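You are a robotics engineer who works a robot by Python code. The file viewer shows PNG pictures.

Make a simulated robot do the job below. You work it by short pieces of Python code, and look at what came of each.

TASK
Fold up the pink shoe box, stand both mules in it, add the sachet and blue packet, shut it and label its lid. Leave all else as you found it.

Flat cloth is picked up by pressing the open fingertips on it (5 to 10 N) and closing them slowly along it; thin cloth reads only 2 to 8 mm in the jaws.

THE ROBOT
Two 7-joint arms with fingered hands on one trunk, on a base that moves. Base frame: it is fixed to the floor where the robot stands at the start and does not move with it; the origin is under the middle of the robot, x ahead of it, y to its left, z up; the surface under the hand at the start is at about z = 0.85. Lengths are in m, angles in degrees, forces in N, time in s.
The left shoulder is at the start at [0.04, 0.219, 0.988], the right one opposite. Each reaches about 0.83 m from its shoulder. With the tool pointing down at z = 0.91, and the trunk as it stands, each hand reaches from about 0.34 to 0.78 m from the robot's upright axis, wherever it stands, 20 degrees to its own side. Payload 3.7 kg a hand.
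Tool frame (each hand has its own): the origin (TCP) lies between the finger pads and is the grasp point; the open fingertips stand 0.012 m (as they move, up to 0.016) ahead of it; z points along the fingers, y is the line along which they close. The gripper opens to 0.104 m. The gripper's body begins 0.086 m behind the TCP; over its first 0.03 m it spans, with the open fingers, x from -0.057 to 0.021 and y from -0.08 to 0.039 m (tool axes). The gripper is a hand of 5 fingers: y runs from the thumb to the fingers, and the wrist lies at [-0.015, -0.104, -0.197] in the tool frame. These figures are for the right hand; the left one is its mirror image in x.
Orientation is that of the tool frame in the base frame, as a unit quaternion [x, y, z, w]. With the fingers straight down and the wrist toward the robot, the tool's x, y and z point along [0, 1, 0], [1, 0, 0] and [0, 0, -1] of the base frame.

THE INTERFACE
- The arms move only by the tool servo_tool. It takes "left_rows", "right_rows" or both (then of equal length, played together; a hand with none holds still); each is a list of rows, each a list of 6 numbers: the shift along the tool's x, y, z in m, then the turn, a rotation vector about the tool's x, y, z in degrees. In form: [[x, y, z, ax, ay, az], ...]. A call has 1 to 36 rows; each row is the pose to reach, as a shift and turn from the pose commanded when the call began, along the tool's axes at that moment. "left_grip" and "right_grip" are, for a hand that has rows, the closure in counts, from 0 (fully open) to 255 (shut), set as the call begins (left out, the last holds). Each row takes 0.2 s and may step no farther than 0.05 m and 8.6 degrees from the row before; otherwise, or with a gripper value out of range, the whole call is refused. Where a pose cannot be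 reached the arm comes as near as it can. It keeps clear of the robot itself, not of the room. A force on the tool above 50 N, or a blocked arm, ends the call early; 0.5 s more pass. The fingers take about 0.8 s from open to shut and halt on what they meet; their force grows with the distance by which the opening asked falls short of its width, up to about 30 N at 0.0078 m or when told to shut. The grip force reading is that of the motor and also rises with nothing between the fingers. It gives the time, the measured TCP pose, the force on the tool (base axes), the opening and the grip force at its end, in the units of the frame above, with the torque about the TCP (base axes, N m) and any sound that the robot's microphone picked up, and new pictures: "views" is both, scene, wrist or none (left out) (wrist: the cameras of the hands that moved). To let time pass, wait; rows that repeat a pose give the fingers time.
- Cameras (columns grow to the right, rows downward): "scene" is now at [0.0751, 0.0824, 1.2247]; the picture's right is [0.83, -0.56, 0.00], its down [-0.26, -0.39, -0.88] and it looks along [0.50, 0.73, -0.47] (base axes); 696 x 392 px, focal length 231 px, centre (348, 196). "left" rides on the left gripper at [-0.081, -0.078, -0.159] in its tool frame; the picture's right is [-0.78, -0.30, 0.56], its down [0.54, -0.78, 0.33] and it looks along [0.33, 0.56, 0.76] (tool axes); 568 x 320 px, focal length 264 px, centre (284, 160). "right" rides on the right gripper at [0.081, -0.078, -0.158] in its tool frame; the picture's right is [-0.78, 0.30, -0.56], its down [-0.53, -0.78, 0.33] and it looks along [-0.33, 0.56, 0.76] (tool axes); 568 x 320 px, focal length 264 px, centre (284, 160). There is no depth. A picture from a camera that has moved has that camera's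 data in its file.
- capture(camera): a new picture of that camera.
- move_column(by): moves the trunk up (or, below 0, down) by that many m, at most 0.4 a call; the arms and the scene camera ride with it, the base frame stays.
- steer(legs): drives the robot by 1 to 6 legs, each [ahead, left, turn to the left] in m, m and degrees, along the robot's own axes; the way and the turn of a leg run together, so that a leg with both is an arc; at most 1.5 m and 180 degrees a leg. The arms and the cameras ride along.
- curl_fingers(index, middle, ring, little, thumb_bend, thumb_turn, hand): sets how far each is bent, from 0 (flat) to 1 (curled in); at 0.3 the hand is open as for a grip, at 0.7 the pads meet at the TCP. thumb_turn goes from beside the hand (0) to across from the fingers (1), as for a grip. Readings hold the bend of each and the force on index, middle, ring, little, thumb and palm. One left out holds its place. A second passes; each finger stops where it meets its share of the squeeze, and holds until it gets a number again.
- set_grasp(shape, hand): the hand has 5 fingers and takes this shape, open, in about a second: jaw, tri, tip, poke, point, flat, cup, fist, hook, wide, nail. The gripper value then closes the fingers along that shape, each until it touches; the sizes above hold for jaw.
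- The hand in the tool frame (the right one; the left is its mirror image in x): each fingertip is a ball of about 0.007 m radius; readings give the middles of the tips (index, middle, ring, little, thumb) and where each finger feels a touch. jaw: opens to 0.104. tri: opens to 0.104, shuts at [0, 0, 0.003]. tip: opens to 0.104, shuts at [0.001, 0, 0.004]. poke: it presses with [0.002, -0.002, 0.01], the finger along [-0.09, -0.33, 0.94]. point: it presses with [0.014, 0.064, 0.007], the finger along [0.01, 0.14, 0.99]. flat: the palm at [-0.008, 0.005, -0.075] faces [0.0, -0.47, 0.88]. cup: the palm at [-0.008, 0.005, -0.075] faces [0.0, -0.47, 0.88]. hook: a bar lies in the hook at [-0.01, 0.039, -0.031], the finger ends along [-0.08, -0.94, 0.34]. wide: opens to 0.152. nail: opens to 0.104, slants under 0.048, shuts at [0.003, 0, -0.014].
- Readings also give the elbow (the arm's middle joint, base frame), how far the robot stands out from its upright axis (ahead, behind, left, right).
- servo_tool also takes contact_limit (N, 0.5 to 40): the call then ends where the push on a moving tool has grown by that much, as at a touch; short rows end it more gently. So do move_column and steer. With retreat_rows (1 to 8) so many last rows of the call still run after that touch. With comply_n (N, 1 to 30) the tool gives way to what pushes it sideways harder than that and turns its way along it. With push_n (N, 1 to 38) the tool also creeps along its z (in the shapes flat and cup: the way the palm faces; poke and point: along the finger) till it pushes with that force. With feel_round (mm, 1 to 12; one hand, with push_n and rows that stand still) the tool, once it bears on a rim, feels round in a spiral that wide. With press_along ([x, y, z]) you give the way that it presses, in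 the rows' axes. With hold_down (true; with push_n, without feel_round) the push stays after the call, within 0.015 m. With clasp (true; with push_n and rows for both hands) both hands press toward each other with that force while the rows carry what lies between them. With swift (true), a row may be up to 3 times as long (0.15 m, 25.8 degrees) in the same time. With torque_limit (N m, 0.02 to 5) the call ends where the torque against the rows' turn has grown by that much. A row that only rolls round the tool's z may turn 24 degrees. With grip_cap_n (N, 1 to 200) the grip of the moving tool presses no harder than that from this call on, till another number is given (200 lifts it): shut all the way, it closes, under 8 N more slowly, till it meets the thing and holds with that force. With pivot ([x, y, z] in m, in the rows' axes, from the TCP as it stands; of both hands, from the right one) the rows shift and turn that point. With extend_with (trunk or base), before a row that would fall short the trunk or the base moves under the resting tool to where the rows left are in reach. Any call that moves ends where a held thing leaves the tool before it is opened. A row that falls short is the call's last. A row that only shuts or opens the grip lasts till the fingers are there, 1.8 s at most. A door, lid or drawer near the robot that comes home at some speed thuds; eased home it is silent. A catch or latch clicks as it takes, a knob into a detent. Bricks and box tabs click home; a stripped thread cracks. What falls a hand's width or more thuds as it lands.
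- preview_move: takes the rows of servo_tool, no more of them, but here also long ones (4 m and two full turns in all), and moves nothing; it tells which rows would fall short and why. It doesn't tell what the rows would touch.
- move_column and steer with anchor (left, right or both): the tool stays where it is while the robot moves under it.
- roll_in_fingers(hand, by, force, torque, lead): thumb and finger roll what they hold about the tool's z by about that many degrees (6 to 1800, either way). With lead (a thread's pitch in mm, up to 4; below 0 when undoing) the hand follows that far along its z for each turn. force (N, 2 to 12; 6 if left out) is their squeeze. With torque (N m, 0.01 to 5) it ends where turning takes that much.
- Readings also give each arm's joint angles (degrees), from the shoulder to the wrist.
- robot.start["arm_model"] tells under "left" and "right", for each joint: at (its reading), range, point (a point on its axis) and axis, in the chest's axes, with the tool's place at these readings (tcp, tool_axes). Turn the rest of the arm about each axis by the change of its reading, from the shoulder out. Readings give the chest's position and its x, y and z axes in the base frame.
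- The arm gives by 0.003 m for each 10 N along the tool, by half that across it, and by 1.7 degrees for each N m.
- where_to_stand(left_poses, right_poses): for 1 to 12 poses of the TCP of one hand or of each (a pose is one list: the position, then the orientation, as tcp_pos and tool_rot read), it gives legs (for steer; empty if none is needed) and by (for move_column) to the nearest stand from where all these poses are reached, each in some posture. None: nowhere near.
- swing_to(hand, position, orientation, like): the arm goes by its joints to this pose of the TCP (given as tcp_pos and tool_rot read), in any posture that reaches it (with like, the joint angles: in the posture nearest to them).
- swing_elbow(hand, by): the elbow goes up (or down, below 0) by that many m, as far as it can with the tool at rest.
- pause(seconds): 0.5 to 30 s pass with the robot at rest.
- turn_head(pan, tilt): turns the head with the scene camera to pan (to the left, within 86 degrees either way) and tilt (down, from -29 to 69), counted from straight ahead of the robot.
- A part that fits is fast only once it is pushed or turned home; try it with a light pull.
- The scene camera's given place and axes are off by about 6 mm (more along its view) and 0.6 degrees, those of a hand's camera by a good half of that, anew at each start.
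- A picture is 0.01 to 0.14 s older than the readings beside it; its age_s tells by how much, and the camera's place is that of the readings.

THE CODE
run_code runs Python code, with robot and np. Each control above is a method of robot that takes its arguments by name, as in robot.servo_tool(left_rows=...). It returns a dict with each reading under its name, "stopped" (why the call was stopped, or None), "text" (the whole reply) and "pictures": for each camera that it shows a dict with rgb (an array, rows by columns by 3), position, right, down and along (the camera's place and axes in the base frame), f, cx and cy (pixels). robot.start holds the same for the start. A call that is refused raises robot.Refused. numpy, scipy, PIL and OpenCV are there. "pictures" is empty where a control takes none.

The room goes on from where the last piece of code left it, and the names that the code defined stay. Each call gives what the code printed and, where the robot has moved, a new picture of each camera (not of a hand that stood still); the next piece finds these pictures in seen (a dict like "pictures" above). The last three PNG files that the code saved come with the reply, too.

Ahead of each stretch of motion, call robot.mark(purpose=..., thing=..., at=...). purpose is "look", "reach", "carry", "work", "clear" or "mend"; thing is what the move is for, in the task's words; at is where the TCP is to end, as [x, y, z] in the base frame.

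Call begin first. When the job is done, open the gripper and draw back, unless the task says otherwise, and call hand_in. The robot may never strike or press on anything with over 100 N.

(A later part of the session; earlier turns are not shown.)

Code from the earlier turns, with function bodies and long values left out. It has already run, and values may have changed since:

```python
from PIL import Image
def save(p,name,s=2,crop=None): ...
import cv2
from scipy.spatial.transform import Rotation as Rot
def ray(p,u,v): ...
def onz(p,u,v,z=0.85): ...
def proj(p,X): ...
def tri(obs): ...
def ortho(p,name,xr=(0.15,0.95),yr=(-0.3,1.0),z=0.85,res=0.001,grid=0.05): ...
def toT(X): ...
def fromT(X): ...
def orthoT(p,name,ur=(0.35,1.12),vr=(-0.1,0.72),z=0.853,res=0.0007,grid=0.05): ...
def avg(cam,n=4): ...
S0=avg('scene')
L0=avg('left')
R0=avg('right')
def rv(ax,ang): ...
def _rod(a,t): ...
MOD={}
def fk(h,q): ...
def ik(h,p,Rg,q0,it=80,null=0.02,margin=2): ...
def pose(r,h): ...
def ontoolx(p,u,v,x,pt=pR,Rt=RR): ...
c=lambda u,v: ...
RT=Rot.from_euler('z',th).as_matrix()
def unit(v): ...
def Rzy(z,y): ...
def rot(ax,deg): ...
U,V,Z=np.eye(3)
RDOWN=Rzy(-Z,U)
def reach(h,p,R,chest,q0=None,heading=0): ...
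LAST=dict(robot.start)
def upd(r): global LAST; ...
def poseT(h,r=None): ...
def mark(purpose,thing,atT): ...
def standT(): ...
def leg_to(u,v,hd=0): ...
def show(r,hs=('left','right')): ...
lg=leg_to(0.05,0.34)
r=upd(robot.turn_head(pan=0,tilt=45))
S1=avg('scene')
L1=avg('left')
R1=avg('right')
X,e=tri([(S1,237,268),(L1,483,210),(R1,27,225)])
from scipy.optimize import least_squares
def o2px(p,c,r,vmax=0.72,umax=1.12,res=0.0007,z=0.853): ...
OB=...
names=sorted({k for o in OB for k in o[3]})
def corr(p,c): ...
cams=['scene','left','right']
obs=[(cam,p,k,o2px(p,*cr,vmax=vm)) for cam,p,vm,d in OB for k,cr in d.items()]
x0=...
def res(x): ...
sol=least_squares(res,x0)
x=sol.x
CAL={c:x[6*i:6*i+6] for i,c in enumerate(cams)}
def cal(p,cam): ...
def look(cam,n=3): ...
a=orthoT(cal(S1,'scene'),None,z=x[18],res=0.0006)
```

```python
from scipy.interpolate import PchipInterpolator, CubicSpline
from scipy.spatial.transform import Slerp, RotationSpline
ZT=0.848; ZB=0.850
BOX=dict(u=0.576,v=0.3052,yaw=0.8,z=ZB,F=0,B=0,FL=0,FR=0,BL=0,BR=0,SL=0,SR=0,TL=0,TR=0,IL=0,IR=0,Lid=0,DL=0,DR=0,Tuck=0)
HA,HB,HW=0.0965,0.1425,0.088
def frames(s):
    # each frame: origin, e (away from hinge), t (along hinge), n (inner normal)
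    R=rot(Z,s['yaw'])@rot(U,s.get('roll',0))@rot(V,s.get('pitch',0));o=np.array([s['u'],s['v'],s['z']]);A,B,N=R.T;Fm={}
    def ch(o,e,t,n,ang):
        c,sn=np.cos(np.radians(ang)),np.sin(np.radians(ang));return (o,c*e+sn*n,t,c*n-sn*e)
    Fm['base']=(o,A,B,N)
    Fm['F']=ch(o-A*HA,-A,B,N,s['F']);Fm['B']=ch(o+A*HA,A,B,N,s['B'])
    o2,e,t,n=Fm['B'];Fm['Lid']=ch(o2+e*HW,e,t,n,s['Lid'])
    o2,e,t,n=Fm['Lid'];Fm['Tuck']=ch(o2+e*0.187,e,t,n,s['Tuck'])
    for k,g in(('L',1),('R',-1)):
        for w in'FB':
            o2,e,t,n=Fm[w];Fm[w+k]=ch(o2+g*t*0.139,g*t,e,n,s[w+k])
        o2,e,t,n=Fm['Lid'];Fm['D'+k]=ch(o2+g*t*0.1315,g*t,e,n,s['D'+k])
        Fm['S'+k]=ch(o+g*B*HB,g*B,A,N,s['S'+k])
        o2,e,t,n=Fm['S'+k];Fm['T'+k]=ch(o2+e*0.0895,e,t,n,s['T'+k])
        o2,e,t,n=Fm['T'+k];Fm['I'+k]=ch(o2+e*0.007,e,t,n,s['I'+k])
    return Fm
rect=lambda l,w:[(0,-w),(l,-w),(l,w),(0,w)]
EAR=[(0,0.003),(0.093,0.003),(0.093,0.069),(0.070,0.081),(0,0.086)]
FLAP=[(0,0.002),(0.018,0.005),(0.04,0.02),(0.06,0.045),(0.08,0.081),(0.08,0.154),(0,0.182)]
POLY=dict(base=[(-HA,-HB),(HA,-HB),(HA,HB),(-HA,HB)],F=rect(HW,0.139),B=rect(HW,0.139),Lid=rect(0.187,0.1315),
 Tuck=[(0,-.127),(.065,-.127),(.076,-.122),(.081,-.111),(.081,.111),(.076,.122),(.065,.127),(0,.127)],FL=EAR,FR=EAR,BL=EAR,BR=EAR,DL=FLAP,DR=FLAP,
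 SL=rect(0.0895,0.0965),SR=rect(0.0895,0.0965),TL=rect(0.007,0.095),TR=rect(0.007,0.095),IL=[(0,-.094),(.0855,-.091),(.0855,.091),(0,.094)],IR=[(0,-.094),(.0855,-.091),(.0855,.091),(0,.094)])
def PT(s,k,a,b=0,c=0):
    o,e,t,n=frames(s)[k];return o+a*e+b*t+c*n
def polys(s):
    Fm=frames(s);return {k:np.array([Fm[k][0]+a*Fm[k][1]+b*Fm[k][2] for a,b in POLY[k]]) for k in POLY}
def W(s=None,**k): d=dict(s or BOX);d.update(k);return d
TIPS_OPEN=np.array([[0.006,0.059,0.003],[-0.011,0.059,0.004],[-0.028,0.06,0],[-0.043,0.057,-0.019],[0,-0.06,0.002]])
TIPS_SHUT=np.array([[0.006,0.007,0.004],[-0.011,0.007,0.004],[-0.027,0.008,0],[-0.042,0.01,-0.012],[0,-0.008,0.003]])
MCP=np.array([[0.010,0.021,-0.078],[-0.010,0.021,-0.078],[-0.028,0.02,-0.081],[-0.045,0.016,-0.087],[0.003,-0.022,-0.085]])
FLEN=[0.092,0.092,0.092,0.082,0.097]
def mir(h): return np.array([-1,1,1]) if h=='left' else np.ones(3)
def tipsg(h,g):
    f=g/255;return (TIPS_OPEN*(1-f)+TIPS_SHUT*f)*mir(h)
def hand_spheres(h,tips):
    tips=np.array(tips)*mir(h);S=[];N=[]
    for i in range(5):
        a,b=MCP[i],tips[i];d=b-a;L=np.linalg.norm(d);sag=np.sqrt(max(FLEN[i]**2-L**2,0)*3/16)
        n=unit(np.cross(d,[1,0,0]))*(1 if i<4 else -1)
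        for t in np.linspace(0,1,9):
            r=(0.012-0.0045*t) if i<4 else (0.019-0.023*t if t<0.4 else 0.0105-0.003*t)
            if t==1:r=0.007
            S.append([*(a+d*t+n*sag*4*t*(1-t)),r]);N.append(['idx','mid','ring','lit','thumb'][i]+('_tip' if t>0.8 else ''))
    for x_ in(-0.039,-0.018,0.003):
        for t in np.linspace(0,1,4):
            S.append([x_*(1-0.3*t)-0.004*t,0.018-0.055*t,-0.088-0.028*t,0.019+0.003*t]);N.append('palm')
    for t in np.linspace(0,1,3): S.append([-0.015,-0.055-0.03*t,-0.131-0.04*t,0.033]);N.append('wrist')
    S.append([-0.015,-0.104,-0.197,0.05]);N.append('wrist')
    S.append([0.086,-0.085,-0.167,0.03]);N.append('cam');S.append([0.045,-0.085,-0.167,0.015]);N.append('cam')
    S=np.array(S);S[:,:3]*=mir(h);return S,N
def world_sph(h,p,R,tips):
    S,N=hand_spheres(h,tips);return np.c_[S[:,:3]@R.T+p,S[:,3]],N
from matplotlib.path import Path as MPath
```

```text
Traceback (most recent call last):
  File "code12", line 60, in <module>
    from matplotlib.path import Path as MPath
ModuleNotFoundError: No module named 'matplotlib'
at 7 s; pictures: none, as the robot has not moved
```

```python
def poly_dist(C,fr,pl):
    o,e,t,n=fr;d=C-o;q=np.stack([d@e,d@t],1);w=d@n;pl=np.array(pl,float)
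    a=pl;b=np.roll(pl,-1,0);ab=b-a
    tt=np.clip(((q[:,None]-a)*ab).sum(-1)/(ab*ab).sum(-1),0,1)
    dd=np.linalg.norm(q[:,None]-(a+tt[...,None]*ab),axis=-1).min(1)
    cr=ab[:,0]*(q[:,None,1]-a[:,1])-ab[:,1]*(q[:,None,0]-a[:,0])
    ins=(cr>=0).all(1)|(cr<=0).all(1);dd[ins]=0
    return np.hypot(dd,w)
def box_dist(C,lo,hi):
    d=np.maximum(np.array(lo)-C,C-np.array(hi));return np.linalg.norm(np.maximum(d,0),axis=1)+np.minimum(d.max(1),0)
OBST=dict(table=([0.413,-0.56,ZT-0.025],[1.085,0.60,ZT]),cab=([0.65,0.77,0],[1.1,1.7,0.905]),board=([0.855,-0.38,ZT],[1.06,0.06,1.16]))
def clear(h,p,R,tips,s=None,lim=0.01,other=None):
    S,N=world_sph(h,p,R,tips);out={}
    def add(k,d):
        for i in np.where(d<lim)[0]:
            kk=N[i]+'>'+k;out[kk]=min(out.get(kk,9),round(float(d[i])*1000))
    if s is not None:
        Fm=frames(s)
        for k in POLY: add(k,poly_dist(S[:,:3],Fm[k],POLY[k])-S[:,3]-0.001)
    for k,(lo,hi) in OBST.items(): add(k,box_dist(S[:,:3],lo,hi)-S[:,3])
    if other is not None:
        S2,_=world_sph(*other);add('other',(np.linalg.norm(S[:,None,:3]-S2[None,:,:3],axis=-1)-S[:,None,3]-S2[None,:,3]).min(1)-0.015)
    return out
def overlay(p,name,s=None,sc=3,crop=None,hands=(),pts=(),keys=None):
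    im=Image.fromarray(np.clip(np.asarray(p['rgb']),0,255).astype('uint8'))
    if crop is None:crop=(0,0,im.width,im.height)
    im=im.crop(crop);im=np.array(im.resize((int(im.width*sc),int(im.height*sc)),Image.LANCZOS))
    f=lambda X:np.round((proj(p,fromT(X))-crop[:2]+0.5)*sc-0.5).astype(int)
    dep=lambda X:(fromT(X)-p['position'])@p['along']
    if s is not None:
        for k,pl in polys(s).items():
            if (keys is None or k in keys) and (dep(pl)>0.02).all(): cv2.polylines(im,[f(pl)],True,(0,90,255),1,cv2.LINE_AA)
    for h in hands:
        S,N=world_sph(h,*poseT(h),LAST[h+'_fingertips'])
        for c in S:
            if dep(c[:3])>0.05: cv2.circle(im,tuple(map(int,f(c[:3]))),int(c[3]*p['f']/dep(c[:3])*sc),(255,255,0),1,cv2.LINE_AA)
    for X in pts: cv2.circle(im,tuple(map(int,f(np.array(X,float)))),3,(255,0,0),-1)
    Image.fromarray(im).save(name)
def mkpath(keys,dt=0.2,vmax=0.2,wmax=38,ease=True,n=None):
    # keys: dict hand -> list of (p,R) (same length, first = start); returns dict hand -> list of (p,R) per row
    hs=list(keys);K=len(keys[hs[0]]);vm=np.broadcast_to(vmax,K-1);T=[0]
    for i in range(K-1):
        T.append(T[-1]+max(1e-3,*[max(np.linalg.norm(keys[h][i+1][0]-keys[h][i][0])/vm[i],np.degrees(Rot.from_matrix(keys[h][i+1][1]@keys[h][i][1].T).magnitude())/wmax) for h in hs]))
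    T=np.array(T);fs={}
    for h in hs:
        fs[h]=(PchipInterpolator(T,np.array([k[0] for k in keys[h]])),Slerp(T,Rot.from_matrix([k[1] for k in keys[h]])))
    N=n or max(1,int(np.ceil(T[-1]/dt))+(1 if ease else 0))
    while True:
        w=np.ones(N)
        if ease and N>=4: w[0]=0.55;w[-1]=0.45
        ts=np.minimum(np.cumsum(w)/w.sum()*T[-1],T[-1])
        out={h:list(zip(fs[h][0](ts),fs[h][1](ts).as_matrix())) for h in hs};ok=True
        for h in hs:
            seq=[keys[h][0]]+out[h]
            for a,b in zip(seq,seq[1:]):
                if np.linalg.norm(a[0]-b[0])>0.049 or np.degrees(Rot.from_matrix(b[1]@a[1].T).magnitude())>8.45: ok=False
        if ok:return out
        N+=1
def torows(seq,base):
    p0,R0=base;return [[*map(float,R0.T@(p-p0)),*map(float,Rot.from_matrix(R0.T@R).as_rotvec(degrees=True))] for p,R in seq]
CMD={}
def cur(h): return CMD.get(h) or poseT(h)
def preview(**wp):
    kw={h+'_rows':torows(w,cur(h)) for h,w in wp.items()}
    r=robot.preview_move(**kw);print(r['text']);return r
def plan(left=None,right=None,vmax=0.2,wmax=38,ease=True,n=None):
    keys={h:[cur(h)]+[(np.array(p,float),R) for p,R in w] for h,w in(('left',left),('right',right)) if w}
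    return mkpath(keys,vmax=vmax,wmax=wmax,ease=ease,n=n)
def run(path,hold=0,quiet=False,**kw):
    path={h:s+[s[-1]]*hold for h,s in path.items()}
    N=len(next(iter(path.values())))
    for i in range(0,N,36):
        a={h+'_rows':torows(s[i:i+36],cur(h)) for h,s in path.items()}
        r=upd(robot.servo_tool(**a,**kw))
        for h,s in path.items():
            g=s[i:i+36][-1];e=np.linalg.norm(poseT(h)[0]-g[0]);ea=np.degrees(Rot.from_matrix(poseT(h)[1]@g[1].T).magnitude())
            if r['stopped'] or e>0.004 or ea>3 or 'push_n' in kw or 'comply_n' in kw:
                CMD.pop(h,None);print('  [%s off target by %.4f m, %.1f deg]'%(h,e,ea))
            else: CMD[h]=g
        if r['stopped']:break
    extra=[l for l in r['text'].split('\n') if not l.startswith(('left_','right_','time_s','trunk travel','robot x','stands out','chest','head pan')) or 'touch' in l or 'mean' in l]
    if not quiet: show(r,list(path))
    if extra:print('  >>',extra)
    return r
def chestT(): return toT(LAST['chest position']),standT()[1]
def multi(h,p,R,n=25,chest=None,hd=None):
    c,hd0=chestT();c=c if chest is None else np.array(chest);hd=hd0 if hd is None else hd
    rng=np.random.default_rng(0);m=MOD[h]['rng'];sols=[]
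    for i in range(n):
        q,e,a,pts=reach(h,p,R,c,rng.uniform(m[:,0]*0.7,m[:,1]*0.7),hd)
        if e<0.002 and a<1: sols.append((np.minimum(q-m[:,0],m[:,1]-q).min(),q,pts[3]))
    sols.sort(key=lambda s:-s[0]);return sols
Sc=cal(S1,'scene');overlay(Sc,'a.png',BOX,sc=2.2,hands=('left','right'))
overlay(cal(R1,'right'),'b.png',BOX,sc=2.5,hands=('right',))
RH=rot(Z,75)@RDOWN;pH=np.array([0.576,0.245,ZB+0.011])
for s_ in multi('right',pH,RH)[:8]:print(round(s_[0]),s_[1].round(0),s_[2])
r=preview(right=[(pH+[0,0,0.1],RH),(pH,RH)]);print({k:v for k,v in r.items() if k!='text'})
```

```text
58 [ 73.  36. -80.  83.  97. -57. -36.] [ 0.3441 -0.0546  1.0699]
50 [ 84.  37. -97.  83. 109. -48. -39.] [ 0.3525 -0.0558  1.1155]
46 [ 60.  33. -59.  83.  84. -69. -36.] [ 0.3336 -0.0378  1.0168]
29 [  53.   27.  -45.   83. -105.   78.  143.] [ 0.3261 -0.0148  0.9815]
29 [ 47.  21. -33.  83.  67. -86. -40.] [0.3199 0.0134 0.9543]
28 [ 58.  31. -54.  83. -99.  72. 144.] [ 0.3311 -0.0312  1.0047]
27 [  98.   33. -120.   83.  -50.   36.  132.] [ 0.3625 -0.0396  1.1747]
21 [  43.   14.  -22.   83. -122.   94.  136.] [0.3144 0.048  0.9328]
right hand would fall short: row 1, 2 (row 1: joint 7 at its end (1 is at the shoulder); short by 0.08 m and 19.0 degrees; another posture of the arm reaches the last pose; with extend_with the robot looks for a place from which the rows are in reach)
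right fingertips at the last pose, as now bent (base frame): [[0.403, 0.519, 0.859], [0.42, 0.523, 0.858], [0.437, 0.526, 0.862], [0.452, 0.527, 0.881], [0.43, 0.405, 0.86]]
{'stopped': None, 'right hand would fall short': 'row 1, 2 (row 1: joint 7 at its end (1 is at the shoulder); short by 0.08 m and 19.0 degrees; another posture of the arm reaches the last pose; with extend_with the robot looks for a place from which the rows are in reach)', 'right fingertips at the last pose, as now bent (base frame)': [[0.403, 0.519, 0.859], [0.42, 0.523, 0.858], [0.437, 0.526, 0.862], [0.452, 0.527, 0.881], [0.43, 0.405, 0.86]], 'pictures': {}}
at 7 s; pictures: scene, a.png, b.png
```

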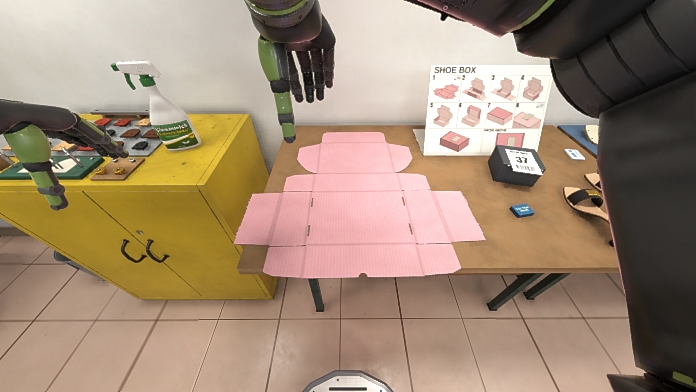

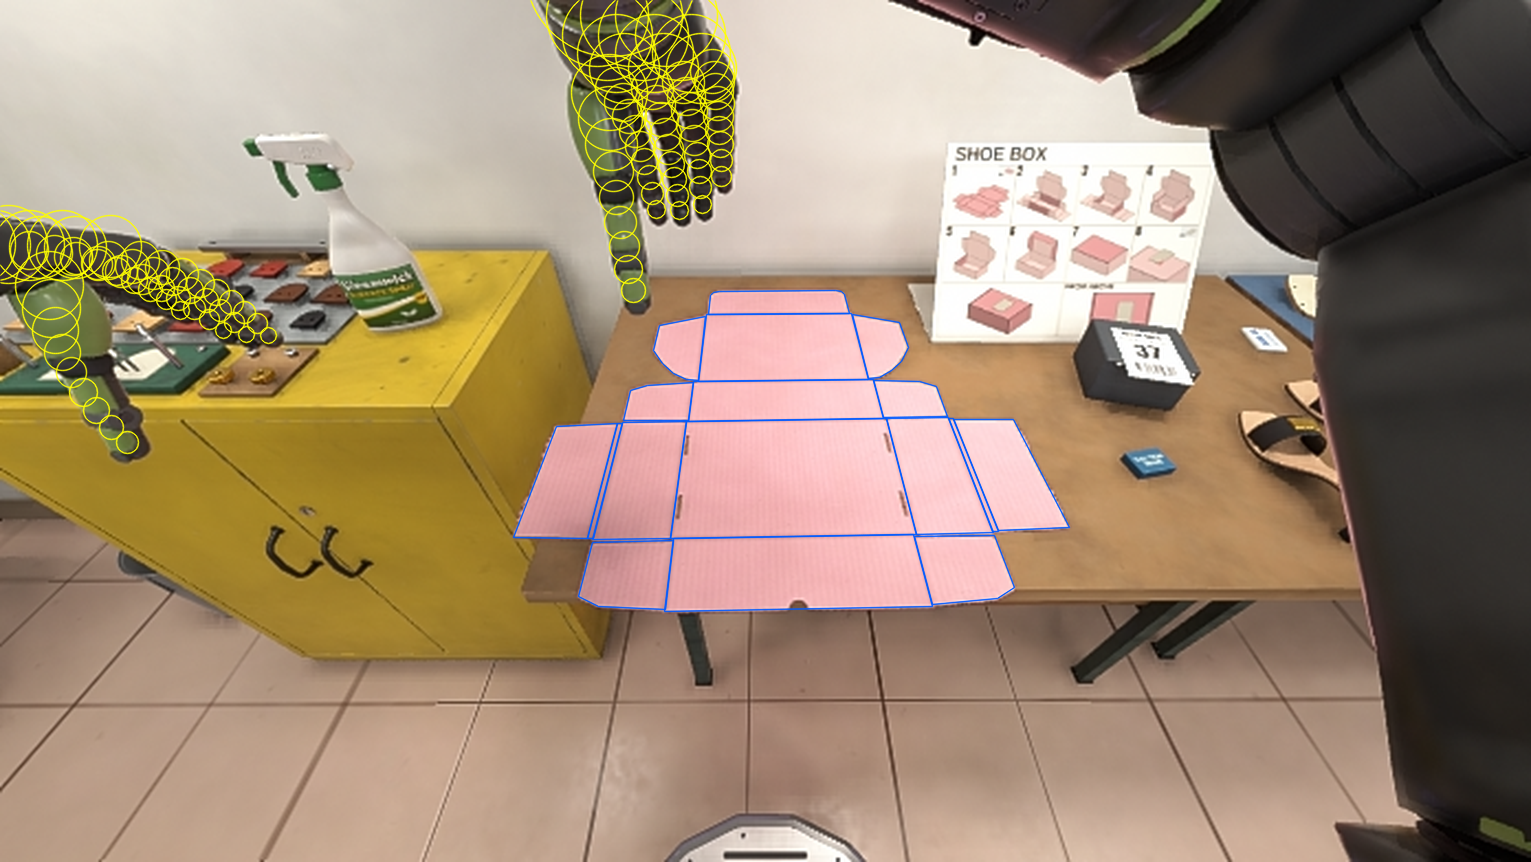

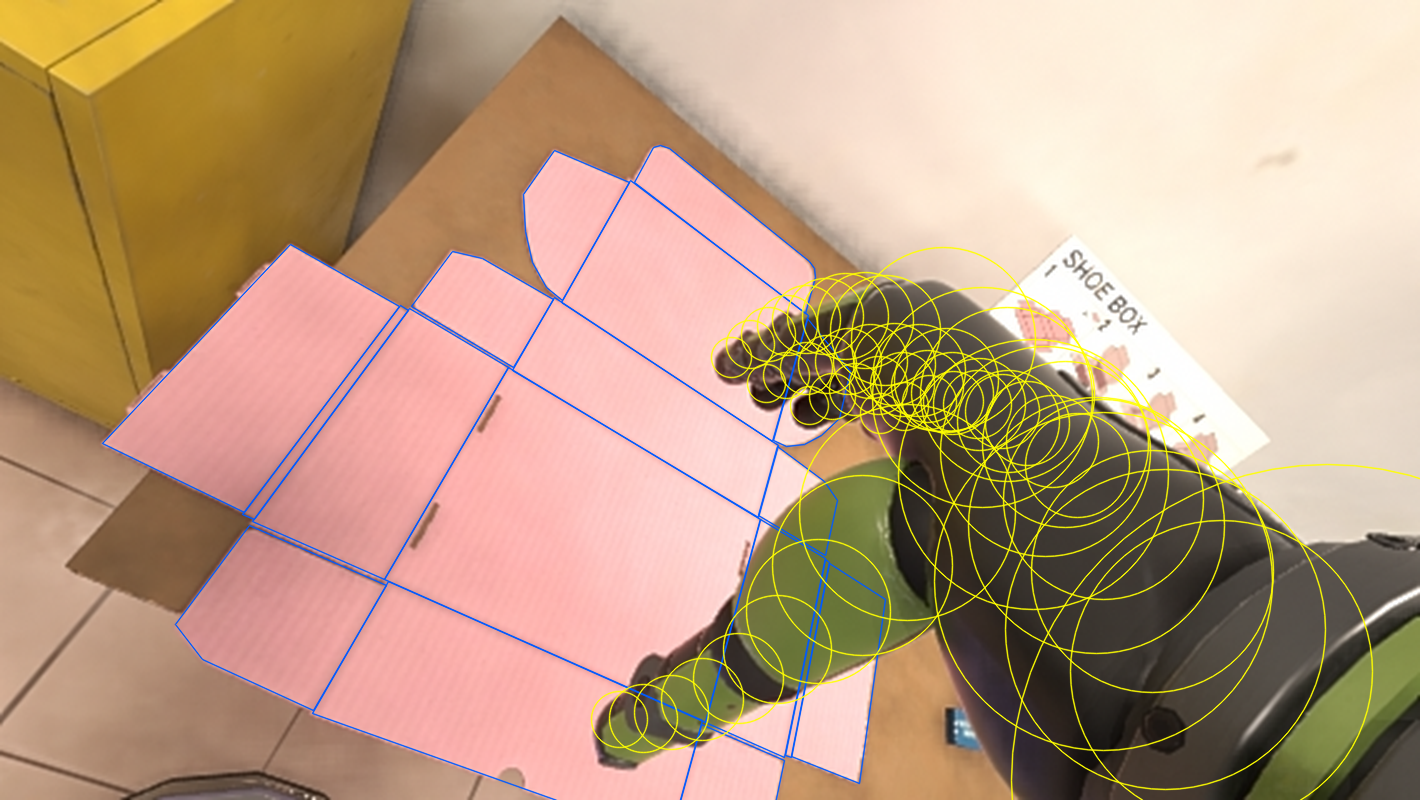

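```python
def jpath(h,q1,n=10):
    q0=np.array(LAST[h+'_joint angles']);c,hd=chestT()
    for t in np.linspace(0,1,n+1):
        x,R,pts,_=fk(h,q0+(np.array(q1)-q0)*t);Rc=rot(Z,hd)
        print(round(t,1),(Rc@x+c).round(3),(Rc@R)[:,2].round(2),clear(h,Rc@x+c,Rc@R,TIPS_OPEN*mir(h),BOX,0.03))
sol_=reach('right',pH+[0,0,0.09],RH,chestT()[0],[78,36,-80,85,97,-65,-36]);print(sol_[0].round(0),sol_[1:3]);QR=sol_[0]
jpath('right',QR)
def at_tip(h,X,R,i=1,tips=None):
    t=(TIPS_OPEN*mir(h) if tips is None else np.array(tips))[i];return (np.array(X,float)-R@t,R)
RF_=rot(Z,-12)@rot(V,-18)@RDOWN
def ftip(a,r=0.069,b=0.095,off=0.0095): return PT(W(F=a),'F',r,b,-off)
y0=ftip(20)[1]
pre=[at_tip('left',[0.365,y0+0.08,0.90],RF_),at_tip('left',[0.368,y0+0.01,0.835],RF_),at_tip('left',[0.398,y0,0.820],RF_)]
angs=[22,35,50,70,90,108]
fold=[at_tip('left',[0.399,y0,0.851],RF_)]+[at_tip('left',ftip(a),RF_) for a in angs]
for (p,R),a in zip(pre+fold,[0,0,0,18]+angs):
    print(a,p.round(3),clear('left',p,R,TIPS_OPEN*mir('left'),W(F=a),0.008,('right',pH,RH,TIPS_OPEN)))
print(clear('right',pH,RH,TIPS_OPEN,W(F=120),0.008))
r=preview(left=pre+fold)
for s_ in multi('left',*pre[-1])[:5]:print(round(s_[0]),s_[1].round(0),s_[2])
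```

```text
[ 81.  37. -75.  86. 100. -66. -31.] (np.float64(1.2185656026216347e-06), np.float64(0.0005569370760903241))
0.0 [0.469 0.408 1.208] [ 0.  0. -1.] {}
0.1 [0.42  0.462 1.19 ] [-0.37  0.33 -0.87] {}
0.2 [0.378 0.505 1.224] [-0.65  0.59 -0.48] {}
0.3 [0.377 0.525 1.296] [-0.66  0.75  0.07] {}
0.4 [0.433 0.515 1.366] [-0.37  0.75  0.55] {}
0.5 [0.532 0.477 1.396] [0.15 0.61 0.78] {}
0.6 [0.64 0.42 1.36] [0.66 0.39 0.64] {}
0.7 [0.714 0.358 1.263] [0.97 0.18 0.18] {}
0.8 [0.727 0.305 1.135] [ 0.92  0.03 -0.39] {}
0.9 [0.674 0.268 1.02 ] [ 0.55 -0.02 -0.84] {}
1.0 [0.576 0.243 0.951] [ 0.  0. -1.] {}
0 [0.307 0.479 0.886] {}
0 [0.31  0.409 0.821] {}
0 [0.34  0.399 0.806] {'idx>F': 1, 'mid>F': 0, 'ring>F': -4, 'ring_tip>F': 6, 'lit>F': 1, 'lit_tip>F': -8, 'lit>FL': 4, 'lit_tip>FL': 0, 'ring_tip>table': 5}
18 [0.341 0.399 0.837] {'idx>F': 1, 'idx_tip>F': 6, 'mid>F': -1, 'mid_tip>F': 6, 'ring>F': -6, 'ring_tip>F': 1, 'lit>F': 5, 'lit_tip>F': -4, 'lit_tip>FL': 2, 'mid_tip>table': 7, 'ring_tip>table': 6}
22 [0.352 0.399 0.853] {'idx>F': -4, 'idx_tip>F': -7, 'mid>F': -4, 'mid_tip>F': -7, 'ring>F': 0, 'ring_tip>F': -6, 'lit_tip>F': 2, 'lit_tip>FL': 6}
35 [0.358 0.399 0.867] {'idx>F': -4, 'idx_tip>F': -4, 'mid>F': -8, 'mid_tip>F': -5, 'ring>F': -4, 'ring_tip>F': -8, 'lit_tip>F': -1, 'lit_tip>FL': 5}
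50 [0.368 0.399 0.882] {'idx>F': 0, 'idx_tip>F': 0, 'mid>F': -3, 'mid_tip>F': -2, 'ring>F': -5, 'ring_tip>F': -7, 'lit_tip>F': -5, 'lit_tip>FL': 3}
70 [0.387 0.4   0.897] {'idx>F': 7, 'idx_tip>F': 5, 'mid>F': 4, 'mid_tip>F': 2, 'ring>F': 1, 'ring_tip>F': -3, 'lit_tip>F': -4, 'lit_tip>FL': 4}
90 [0.41  0.4   0.905] {'idx_tip>F': 6, 'mid_tip>F': 2, 'ring_tip>F': -2, 'lit_tip>F': 3}
108 [0.432 0.4   0.904] {'idx_tip>F': 6, 'mid_tip>F': 1, 'ring_tip>F': -1}
{'idx_tip>base': 0, 'mid_tip>base': -1, 'ring_tip>base': 3, 'thumb_tip>base': 1, 'idx_tip>table': 3, 'mid_tip>table': 2, 'ring_tip>table': 6, 'thumb_tip>table': 4}
left hand would fall short: row 1, 2, 3, 4, 5, 6, 7, 8, 9, 10 (row 1: joint 4 at its end (1 is at the shoulder); short by 0.246 m and 14.0 degrees; another posture of the arm reaches the last pose; with extend_with the robot looks for a place from which the rows are in reach)
left fingertips at the last pose, as now bent (base frame): [[0.279, 0.551, 0.92], [0.276, 0.568, 0.919], [0.272, 0.584, 0.923], [0.26, 0.597, 0.941], [0.169, 0.532, 0.885]]
2 [-37.  -5. -29. 142. -24. -54.   3.] [-0.0866  0.5225  0.8841]
2 [-38.  -7. -28. 142. -23. -53.   0.] [-0.0902  0.5128  0.888 ]
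2 [-39.  -7. -27. 142. -22. -52.  -1.] [-0.0914  0.5092  0.8895]
2 [ 10.  35. -73. 142. -30. -86.  63.] [0.1428 0.7256 0.8816]
2 [-42. -14. -25. 142. 162.  50. 170.] [-0.1003  0.4757  0.9049]
at 7 s; pictures: scene
```

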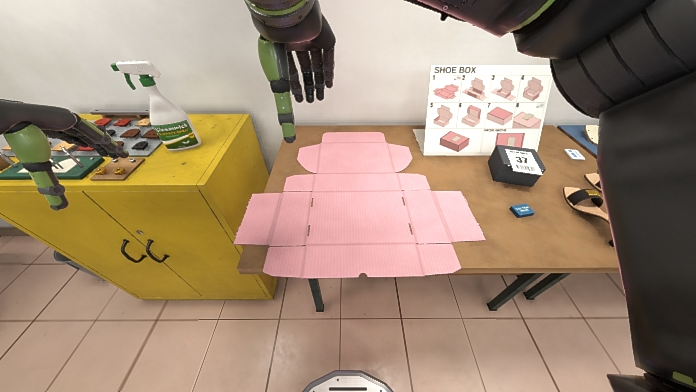

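```python
import warnings;warnings.filterwarnings('ignore')
Z0={h:fk(h,np.zeros(7)) for h in MOD}
PSI=np.radians(np.arange(0,360,6))
def aik(h,p,R,chest=None,hd=None):
    c,hd0=chestT();c=c if chest is None else np.array(chest);hd=hd0 if hd is None else hd
    Rc=rot(Z,hd);p=Rc.T@(p-c);R=Rc.T@R
    x0,R0,pts,_=Z0[h];g=1 if h=='left' else -1
    Sh=pts[1];w=p+R@R0.T@(pts[5]-x0)-Sh;d=np.linalg.norm(w)
    e=np.array([0.02,0,-0.317]);f=np.array([-0.02,0,-0.293]);le,lf=np.linalg.norm(e),np.linalg.norm(f)
    cs=(d*d-le*le-lf*lf)/(2*le*lf)
    if abs(cs)>1:return np.zeros((0,7)),np.zeros((0,3))
    j4=np.arccos(cs)+np.arctan(0.02/0.317)+np.arctan(0.02/0.293)
    R4=_rod(np.array([0,-1.,0]),j4);w0=e+R4@f;n=w/d;a=np.cross(w0/d,n)
    Ra=Rot.from_rotvec(unit(a)*np.arctan2(np.linalg.norm(a),w0@n/d))
    Rs=Rot.from_rotvec(PSI[:,None]*n)*Ra;E=Rs.as_euler('YXZ',degrees=True)
    Ww=(Rot.from_matrix(R4).inv()*Rs.inv()*Rot.from_matrix(R@R0.T)).as_euler('ZYZ',degrees=True)
    wrap=lambda a:(a+180)%360-180;Q=[];EL=[];el=(Rs.apply(e)+Sh)@Rc.T+c
    for E_ in(E,np.c_[E[:,0]+180,180-E[:,1],E[:,2]+180]):
        for W_ in(Ww,np.c_[Ww[:,0]+180,-Ww[:,1],Ww[:,2]+180]):
            Q.append(wrap(np.c_[-E_[:,0],g*E_[:,1],g*E_[:,2],np.full(len(E),np.degrees(j4)),g*W_[:,0],-W_[:,1],W_[:,2]]));EL.append(el)
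    Q=np.vstack(Q);EL=np.vstack(EL);m=MOD[h]['rng'];ok=((Q>m[:,0])&(Q<m[:,1])).all(1)
    return Q[ok],EL[ok]
def best(h,p,R,nat=True,**k):
    Q,EL=aik(h,p,R,**k)
    if len(Q):
        ok=(Q[:,1]<100)&(Q[:,1]>8)&((Q[:,5]<0)|(not nat))&((EL[:,2]>0.93)|(EL[:,0]<0.32));Q,EL=Q[ok],EL[ok]
    if not len(Q):return -1,None,None
    m=MOD[h]['rng'];mg=np.minimum(Q-m[:,0],m[:,1]-Q);i=np.argmax(mg.min(1)+0.05*np.delete(mg,3,1).min(1))
    return round(mg[i].min()),Q[i].round(0),EL[i].round(2)
print(best('right',pH,RH),best('left',*pre[-1]))
def ypr(y,p=0,r=0): return rot(Z,y)@rot(V,-p)@rot(U,r)@RDOWN
TL_=TIPS_OPEN*mir('left')
outs=[]
for yw in range(-150,121,15):
  for pt in range(-60,61,15):
    for rl in range(-60,61,15):
        R=ypr(yw,pt,rl)
        i=int(np.argmax((TL_@R.T)[:,0]))
        if i==3:continue
        p,_=at_tip('left',[0.398,0.40,0.822],R,i)
        c=clear('left',p,R,TL_,BOX,0.0)
        if c:continue
        b=best('left',p,R)
        if b[0]<10:continue
        p2,_=at_tip('left',ftip(108),R,i);c2=clear('left',p2,R,TL_,W(F=108),-0.001,('right',pH,RH,TIPS_OPEN))
        b2=best('left',p2,R)
        if not c2: outs.append((min(b[0],b2[0]),yw,pt,rl,i,b[1],b2[1]))
outs.sort(key=lambda o:-o[0])
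for o in outs[:30]:print(o)
```

```text
(59, array([ 74.,  37., -81.,  83.,  98., -56.,  36.]), array([ 0.34, -0.06,  1.07])) (2, array([-16.,  23., -48., 142., -32., -71.,  39.]), array([0.02, 0.67, 0.86]))
(37, -150, 30, 60, 4, array([   7.,   35.,  -26.,  107.,  120.,  -76., -132.]), array([  30.,   33.,  -29.,   98.,  126.,  -77., -120.]))
(35, -135, 45, 60, 4, array([  -5.,   27.,  -15.,  109.,  121.,  -69., -125.]), array([  15.,   22.,  -12.,  104.,  117.,  -71., -106.]))
(33, -120, 60, 60, 4, array([ -16.,   16.,   -7.,  111.,  124.,  -62., -125.]), array([   6.,   22.,  -12.,  110.,  122.,  -51., -106.]))
(31, -135, -30, 0, 4, array([  77.,   18., -102.,  113.,   76.,  -75.,  -37.]), array([  95.,   16., -102.,   99.,   99.,  -74.,  -54.]))
(30, -150, 15, 60, 4, array([   5.,   35.,  -25.,  114.,  107.,  -74., -134.]), array([  32.,   37.,  -34.,  105.,  118.,  -73., -125.]))
(29, -120, 45, 45, 4, array([  -3.,   31.,  -19.,  115.,  114.,  -57., -111.]), array([ 20.,  31., -21., 109., 115., -58., -93.]))
(28, -135, 30, 60, 4, array([  -6.,   27.,  -15.,  116.,  107.,  -68., -126.]), array([  19.,   31.,  -21.,  110.,  113.,  -64., -111.]))
(28, 60, 30, -60, 0, array([-13.,  11., -65., 104., -95., -82., 140.]), array([  5.,  10., -64., 116., -76., -84., 119.]))
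(27, -150, -30, 0, 4, array([  77.,   19., -103.,  117.,   76.,  -76.,  -50.]), array([  96.,   19., -103.,  103.,  100.,  -75.,  -67.]))
(27, -120, 45, 60, 4, array([ -15.,   21.,  -11.,  117.,  112.,  -56., -125.]), array([   9.,   26.,  -16.,  115.,  110.,  -49., -104.]))
(27, -15, 45, 45, 0, array([ -17.,   10.,  -61.,  106., -102.,  -80.,   61.]), array([  5.,  10., -64., 117., -81., -86.,  40.]))
(24, -150, 0, 60, 4, array([  -0.,   30.,  -20.,  120.,   90.,  -78., -137.]), array([  34.,   41.,  -39.,  112.,  109.,  -68., -127.]))
(23, -120, -30, 15, 4, array([  77.,   21., -104.,  121.,   59.,  -70.,  -23.]), array([ 92.,  22., -99., 108.,  83., -69., -40.]))
(22, -150, 0, 45, 4, array([  35.,   50.,  -61.,  122.,   97.,  -56., -117.]), array([  57.,   45.,  -63.,  110.,  113.,  -64., -115.]))
(22, -135, 15, 45, 4, array([  18.,   46.,  -44.,  122.,   99.,  -53., -108.]), array([  43.,   43.,  -47.,  111.,  110.,  -60., -100.]))
(22, -135, 15, 60, 4, array([  -7.,   26.,  -15.,  122.,   92.,  -68., -126.]), array([  25.,   39.,  -31.,  116.,  106.,  -57., -113.]))
(22, -120, 30, 45, 4, array([   2.,   40.,  -30.,  122.,  101.,  -47., -104.]), array([ 28.,  38., -32., 114., 105., -52., -89.]))
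(21, -120, 30, 60, 4, array([ -14.,   26.,  -16.,  123.,   98.,  -51., -123.]), array([  18.,   39.,  -30.,  120.,  104.,  -38., -103.]))
(21, 60, 15, -60, 0, array([-15.,  11., -63., 114., -84., -79., 139.]), array([ 10.,   9., -65., 123., -62., -93., 121.]))
(20, -135, -30, 15, 4, array([  72.,   25., -100.,  124.,   60.,  -72.,  -41.]), array([  93.,   25., -100.,  112.,   87.,  -67.,  -56.]))
(20, -105, 45, 60, 4, array([  33.,   57.,  -90.,  123., -114.,  -32.,  112.]), array([ 10.,  38., -32., 124., 101., -17., -96.]))
(20, 15, 45, 0, 0, array([-17.,  13., -61., 114., -90., -77.,  83.]), array([  2.,  10., -60., 124., -70., -83.,  62.]))
(18, -150, -30, 15, 4, array([  72.,   29., -101.,  126.,   64.,  -70.,  -57.]), array([  94.,   28., -101.,  114.,   92.,  -66.,  -73.]))
(18, -150, -15, 60, 4, array([  40.,   57.,  -79.,  126.,   91.,  -33., -135.]), array([  32.,   41.,  -39.,  119.,   93.,  -68., -128.]))
(18, 0, 45, 15, 0, array([-19.,  16., -60., 116., -90., -73.,  74.]), array([  1.,  12., -58., 126., -69., -80.,  51.]))
(18, 45, 30, -45, 0, array([-18.,  15., -60., 116., -86., -72., 120.]), array([  2.,  12., -59., 126., -64., -80.,  99.]))
(18, 105, -15, -30, 4, array([  90.,   11., -125.,  126.,   68.,  -97., -121.]), array([ 109.,   16., -120.,  117.,   82.,  -92., -142.]))
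(17, -150, -15, 30, 4, array([ 62.,  44., -90., 127.,  76., -55., -84.]), array([ 86.,  41., -93., 114., 105., -57., -96.]))
(17, -135, 0, 60, 4, array([  28.,   56.,  -68.,  127.,   89.,  -25., -120.]), array([  33.,   45.,  -44.,  121.,   95.,  -50., -110.]))
(16, -135, 0, 45, 4, array([ 38.,  52., -71., 128.,  80., -40., -93.]), array([ 61.,  48., -70., 118., 102., -48., -95.]))
at 7 s; pictures: none, as the robot has not moved
```

```python
_aik=aik
def aik(h,p,R,**k):
    Q,EL=_aik(h,p,R,**k)
    if h=='right' and len(Q):Q=Q*np.array([1,1,1,1,1,1,-1])
    return Q,EL
B2=W(u=0.476,v=0.405,F=90)
def allsol(h,p,R,step=4,**k):
    Q,EL=aik(h,p,R,**k);m=MOD[h]['rng']
    for q,e in list(zip(Q,EL))[::step]:
        if 0<q[1]<110 and e[2]>0.85:print('   ',q.round(0),e.round(2))
tg=tipsg('left',110)
for nm,R,X in [('hook',rot(V,-15)@rot(U,-50)@ypr(90),[0.615,0.62,0.83]),('hook70',rot(Z,20)@rot(U,-50)@ypr(90),[0.615,0.62,0.83]),('pinch',rot(V,-10)@ypr(90),[0.62,0.555,0.915]),('up',rot(V,-50)@ypr(90),[0.51,0.555,0.90])]:
    p,_=at_tip('left',X,R,0,tg);print(nm,clear('left',p,R,tg,B2,0.005));allsol('left',p,R)
```

```text
hook {'idx>BL': 3, 'ring>IL': -3, 'lit>IL': -10}
    [  35.   15.    7.   87.   26. -110.   87.] [0.28 0.64 0.91]
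    [  36.   31.  -12.   87.   47. -100.  101.] [0.27 0.72 0.94]
    [ 44.  46. -35.  87.  64. -86. 111.] [0.26 0.78 0.99]
    [ 63.  56. -68.  87.  80. -69. 116.] [0.27 0.81 1.06]
    [  92.   56. -110.   87.   96.  -52.  117.] [0.28 0.81 1.14]
    [ 112.   46. -144.   87.  119.  -36.  110.] [0.31 0.78 1.22]
    [  38.    4.   20.   87.    9. -114.   74.] [0.3  0.58 0.91]
    [  35.   19.    2.   87. -148.  108.  -89.] [0.28 0.66 0.91]
    [  37.   35.  -17.   87. -129.   96.  -76.] [0.26 0.73 0.95]
    [  47.   49.  -42.   87. -112.   82.  -67.] [0.26 0.79 1.01]
    [ 70.  57. -78.  87. -96.  65. -63.] [0.27 0.81 1.08]
    [  98.   54. -119.   87.  -79.   48.  -64.] [0.29 0.8  1.16]
hook70 {'idx>BL': 3, 'mid>BL': -2, 'ring>BL': -5, 'lit_tip>BL': 3, 'ring>SL': -5, 'lit>SL': -8, 'lit_tip>SL': -5, 'ring>TL': -6, 'lit>TL': -7, 'lit_tip>TL': 2, 'ring>IL': -6, 'lit>IL': -2, 'ring_tip>table': 5}
    [  43.   21.   -6.   77.   35. -113.  117.] [0.31 0.67 0.94]
    [  48.   35.  -27.   77.   57. -102.  128.] [0.3  0.73 0.98]
    [ 60.  46. -55.  77.  76. -88. 134.] [0.3  0.77 1.04]
    [ 80.  50. -89.  77.  95. -73. 135.] [0.31 0.79 1.11]
    [ 101.   46. -124.   77.  115.  -58.  131.] [0.32 0.77 1.18]
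    [  45.   28.  -16.   77. -133.  108.  -57.] [0.3  0.7  0.96]
    [  53.   41.  -40.   77. -113.   95.  -49.] [0.3  0.75 1.01]
    [ 69.  49. -71.  77. -95.  80. -45.] [0.3  0.78 1.07]
    [  91.   49. -107.   77.  -76.   65.  -46.] [0.31 0.78 1.14]
    [ 108.   41. -139.   77.  -53.   51.  -54.] [0.33 0.76 1.21]
pinch {}
    [  85.   21.  -89.   79.   56. -115.  145.] [0.39 0.65 1.12]
    [ 100.   18. -113.   79.   77. -100.  152.] [0.39 0.64 1.19]
    [ 112.   10. -135.   79.   95.  -84.  153.] [0.39 0.6  1.25]
    [  85.   21.  -89.   79. -124.  115.  -35.] [0.39 0.65 1.12]
    [ 100.   18. -113.   79. -103.  100.  -28.] [0.39 0.64 1.19]
    [ 112.   10. -135.   79.  -85.   84.  -27.] [0.39 0.6  1.25]
up {'palm>F': -4, 'wrist>F': 2}
    [  99.   20. -129.  125.   49. -110. -142.] [0.39 0.65 1.18]
    [ 113.    5. -145.  125.   61.  -92. -130.] [0.39 0.57 1.26]
    [ 17.  12. -42. 125. 136. 115. -57.] [0.2  0.61 0.85]
    [ 107.   13. -137.  125. -124.  101.   45.] [0.39 0.61 1.22]
at 7 s; pictures: none, as the robot has not moved
```

```python
def ftip(a,r=0.068,b=0.08,off=0.0105): return PT(W(F=a),'F',r,b,-off)
y0=ftip(20)[1]
Rf=lambda pt:ypr(-135,pt,0)
pre=[at_tip('left',[0.385,0.60,1.03],ypr(-70,-12),4),at_tip('left',[0.355,y0+0.03,0.87],Rf(-30),4),at_tip('left',[0.365,y0,0.828],Rf(-30),4),at_tip('left',[0.398,y0,0.820],Rf(-30),4)]
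angs=[20,35,50,70,90,108];pts_=[-30,-28,-24,-18,-12,-8]
fold=[at_tip('left',[0.399,y0,0.850],Rf(-30),4)]+[at_tip('left',ftip(a),Rf(pt),4) for a,pt in zip(angs,pts_)]
for (p,R),a in zip(pre+fold,[0,0,0,0,18,26]+angs[1:]):
    print(a,p.round(3),clear('left',p,R,TL_,W(F=a),0.008,('right',pH,RH,TIPS_OPEN)),best('left',p,R)[:2])
r=preview(left=pre+fold)
```

```text
0 [0.405 0.544 1.019] {} (20, array([ 115.,   67., -100.,  124.,  111.,  -71.,  -14.]))
0 [0.318 0.375 0.842] {} (19, array([  89.,   18., -106.,  125.,   82.,  -71.,  -27.]))
0 [0.328 0.345 0.8  ] {} (27, array([  76.,   14., -102.,  117.,   74.,  -77.,  -30.]))
0 [0.361 0.345 0.792] {'thumb>F': 1} (33, array([  76.,   15., -102.,  111.,   76.,  -76.,  -37.]))
18 [0.362 0.345 0.822] {'thumb>F': 1, 'thumb_tip>F': 8, 'thumb_tip>table': 7} (31, array([  80.,   15., -100.,  113.,   80.,  -77.,  -36.]))
26 [0.373 0.345 0.835] {'thumb>F': -4, 'thumb_tip>F': 2} (33, array([ 82.,  15., -99., 111.,  83., -77., -38.]))
35 [0.379 0.345 0.854] {'thumb>F': -9, 'thumb_tip>F': -4} (33, array([ 85.,  16., -98., 111.,  88., -76., -40.]))
50 [0.387 0.344 0.873] {'thumb>F': -4, 'thumb_tip>F': -2} (35, array([ 88.,  18., -98., 109.,  95., -73., -45.]))
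70 [0.404 0.343 0.894] {'thumb>F': 2, 'thumb_tip>F': 1} (39, array([ 92.,  20., -98., 105., 105., -71., -54.]))
90 [0.426 0.342 0.907] {'thumb_tip>F': 2} (44, array([ 93.,  21., -99.,  98., 115., -70., -64.]))
108 [0.447 0.342 0.912] {'thumb_tip>F': 3} (43, array([ 93.,  21., -99.,  91., 121., -71., -72.]))
left hand would fall short: row 2, 3, 4, 5, 6, 7, 8, 9, 10, 11 (row 2: joint 1, 2 at its end (1 is at the shoulder); short by 0.091 m and 24.0 degrees; another posture of the arm reaches the last pose; with extend_with the robot looks for a place from which the rows are in reach)
left fingertips at the last pose, as now bent (base frame): [[0.236, 0.446, 0.901], [0.252, 0.439, 0.9], [0.267, 0.432, 0.904], [0.281, 0.427, 0.923], [0.281, 0.553, 0.919]]
at 7 s; pictures: scene
```

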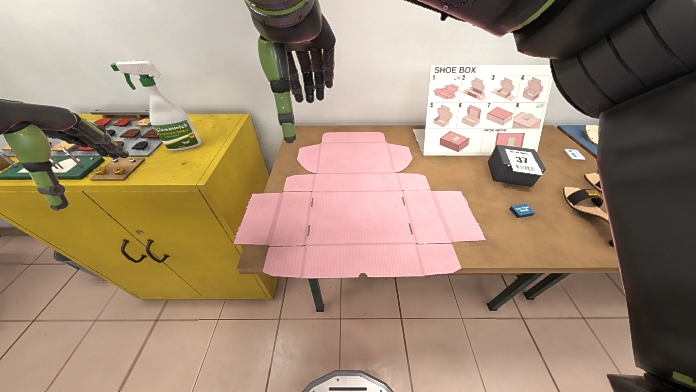

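```python
def swing(h,p,R,like):
    r=upd(robot.swing_to(hand=h,position=[float(x) for x in fromT(p)],orientation=[float(x) for x in Rot.from_matrix(RT@R).as_quat()],like=[float(x) for x in like]))
    CMD.pop(h,None);show(r,[h]);return r
pL,RL=at_tip('left',[0.36,y0+0.01,0.87],Rf(-30),4)
QL=best('left',pL,RL)[1];print(QL);jpath('left',QL)
mark('reach','pink shoe box',pH)
try:
    r=swing('right',pH+[0,0,0.06],RH,QR)
except robot.Refused as e: print('refused',e)
```

```text
[  87.   14. -105.  122.   83.  -72.  -27.]
0.0 [0.431 0.734 1.127] [-0.  0. -1.] {}
0.1 [0.437 0.717 1.074] [-0.06 -0.06 -1.  ] {}
0.2 [0.445 0.679 1.026] [-0.12 -0.11 -0.99] {}
0.3 [0.449 0.624 0.989] [-0.16 -0.12 -0.98] {}
0.4 [0.447 0.56  0.961] [-0.19 -0.1  -0.98] {}
0.5 [0.436 0.493 0.941] [-0.19 -0.05 -0.98] {}
0.6 [0.415 0.432 0.925] [-0.15  0.02 -0.99] {}
0.7 [0.386 0.384 0.908] [-0.08  0.11 -0.99] {}
0.8 [0.355 0.354 0.888] [ 0.04  0.2  -0.98] {'ring_tip>F': 9}
0.9 [0.33  0.344 0.864] [ 0.18  0.29 -0.94] {}
1.0 [0.317 0.356 0.838] [ 0.35  0.35 -0.87] {}
t 13.4 stopped None []
  right p [0.576  0.2459 0.9198] z [-0. -0. -1.] y [ 0.26  0.97 -0.  ] F [-0.9 -1.3  0.3] open 0.1039 ff [0.1, 0.1, 0.0, 0.0, 0.0, 0.1] q [79.4, 37.1, -78.4, 85.0, 100.3, -62.3, -32.7]
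at 13 s; pictures: scene, right
```

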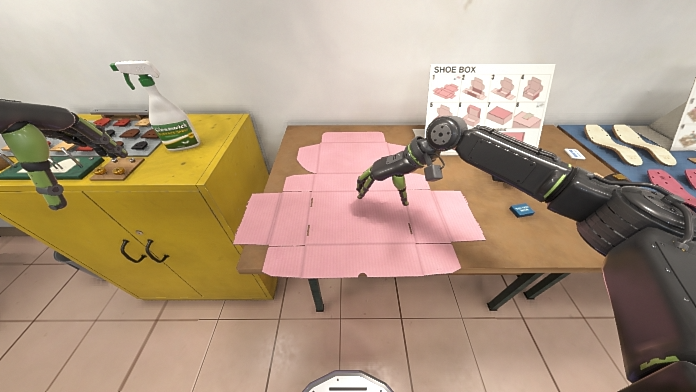

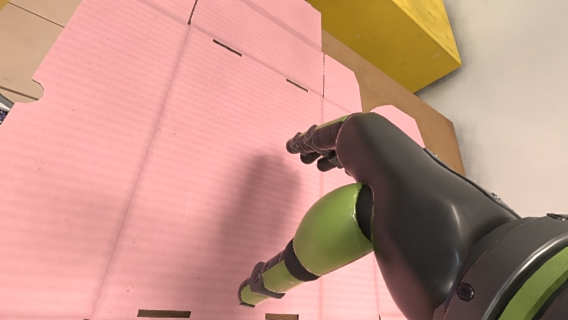

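```python
mark('reach','pink shoe box',pH)
r=run(plan(right=[(pH+[0,0,0.006],RH)],vmax=0.12))
def press(h,F,n=6,hold=True,**kw):
    return run({h:[cur(h)]*n},push_n=F,hold_down=hold,**kw)
mark('work','pink shoe box',pH)
r=press('right',6);print(r['text'])
pL,RL=at_tip('left',[0.355,y0+0.005,0.895],Rf(-30),4)
QL=best('left',pL,RL)[1]
mark('reach','pink shoe box',pL)
r=swing('left',pL,RL,QL);show(r)
```

```text
t 14.6 stopped None []
  right p [0.5764 0.2445 0.8673] z [ 0. -0. -1.] y [ 0.26  0.97 -0.  ] F [0.  0.1 1. ] open 0.1039 ff [0.0, 0.1, 0.0, 0.0, 0.0, 0.0] q [73.8, 36.5, -79.3, 83.6, 97.4, -57.8, -35.6]
  >> ["right joints allow a turn about the tool's z of: [210.0, -90.0]"]
  [right off target by 0.0038 m, 0.9 deg]
t 16.3 stopped None []
  right p [0.5761 0.2437 0.8634] z [ 0.01  0.01 -1.  ] y [0.26 0.97 0.01] F [-2.  -1.7  6.4] open 0.1042 ff [0.1, 6.2, 0.0, 0.0, 0.1, 0.1] q [72.8, 36.6, -78.9, 83.3, 97.5, -56.8, -36.7]
  >> ['left_mean force: [0.13, 0.02, 0.08]', 'right_mean force: [-0.37, -1.27, 4.13]', 'right_touch: [-, [-0.0081, 0.0609, 0.0118], -, -, -]', "right joints allow a turn about the tool's z of: [210.0, -90.0]"]
time_s: 16.3
left_tcp_pos: [0.0815, 0.8488, 1.1256]
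left_tool_rot: [0.54, 0.842, -0.001, 0.0]
left_contact_force: [-0.6, -0.6, -0.2]
left_mean force: [0.13, 0.02, 0.08]
left_torque: [0.0, 0.0, -0.02]
left_opening: 0.1036
left_finger_force: 0.1
left_shape: jaw
left_bend: [0.3, 0.3, 0.3, 0.3, 0.3, 0.97]
left_finger forces: [0.0, 0.0, 0.1, 0.0, 0.0, 0.1]
left_fingertips: [[-0.0061, 0.0588, 0.0037], [0.0114, 0.0593, 0.003], [0.0278, 0.0603, 0.0], [0.0434, 0.0573, -0.0194], [-0.0001, -0.0589, 0.0023]]
left_joint angles: [12.7, 94.2, 21.5, 116.8, 92.2, -85.7, 28.4]
left_elbow: [-0.2741, 0.8327, 1.1791]
right_tcp_pos: [0.4191, 0.4643, 0.8634]
right_tool_rot: [-0.088, 0.996, 0.007, 0.003]
right_contact_force: [-1.1, -2.4, 6.4]
right_mean force: [-0.37, -1.27, 4.13]
right_still pressing with: 6
right_torque: [0.37, -0.04, 0.03]
right_opening: 0.1042
right_finger_force: 0.0
right_shape: jaw
right_bend: [0.3, 0.31, 0.3, 0.3, 0.3, 0.97]
right_finger forces: [0.1, 6.2, 0.0, 0.0, 0.1, 0.1]
right_fingertips: [[0.0059, 0.058, 0.0033], [-0.0109, 0.0585, 0.0037], [-0.0278, 0.0584, -0.0003], [-0.0431, 0.0571, -0.02], [0.0007, -0.059, 0.0014]]
right_touch: [-, [-0.0081, 0.0609, 0.0118], -, -, -]
right_joint angles: [72.8, 36.6, -78.9, 83.3, 97.5, -56.8, -36.7]
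right_elbow: [0.332, 0.093, 1.0688]
right joints allow a turn about the tool's z of: [210.0, -90.0]
trunk travel left (down, up): [-0.383, 0.088]
robot x, y, heading: [-0.0975, 0.3244, 24.8]
stands out: [0.594, 0.356, 0.602, 0.464]
chest position: [-0.0976, 0.3272, 1.1442]
chest axes: [[0.9094, 0.416, -0.0005], [-0.416, 0.9094, -0.0009], [0.0001, 0.001, 1.0]]
head pan, tilt: [0.0, 44.9]
t 21.1 stopped None []
  left p [0.317  0.351  0.8657] z [ 0.36  0.35 -0.87] y [-0.62 -0.61 -0.5 ] F [-1.   0.2  0. ] open 0.1039 ff [0.0, 0.1, 0.0, 0.0, 0.0, 0.0] q [89.5, 14.0, -101.3, 123.6, 86.2, -74.3, -25.2]
t 21.1 stopped None []
  left p [0.317  0.351  0.8657] z [ 0.36  0.35 -0.87] y [-0.62 -0.61 -0.5 ] F [-1.   0.2  0. ] open 0.1039 ff [0.0, 0.1, 0.0, 0.0, 0.0, 0.0] q [89.5, 14.0, -101.3, 123.6, 86.2, -74.3, -25.2]
  right p [0.5769 0.2441 0.8636] z [ 0.01  0.01 -1.  ] y [0.26 0.97 0.02] F [0.1 0.9 5.5] open 0.1042 ff [0.1, 5.5, 0.0, 0.0, 0.1, 0.0] q [72.3, 36.7, -78.5, 83.7, 96.9, -56.8, -36.5]
at 21 s; pictures: scene, right, left
```

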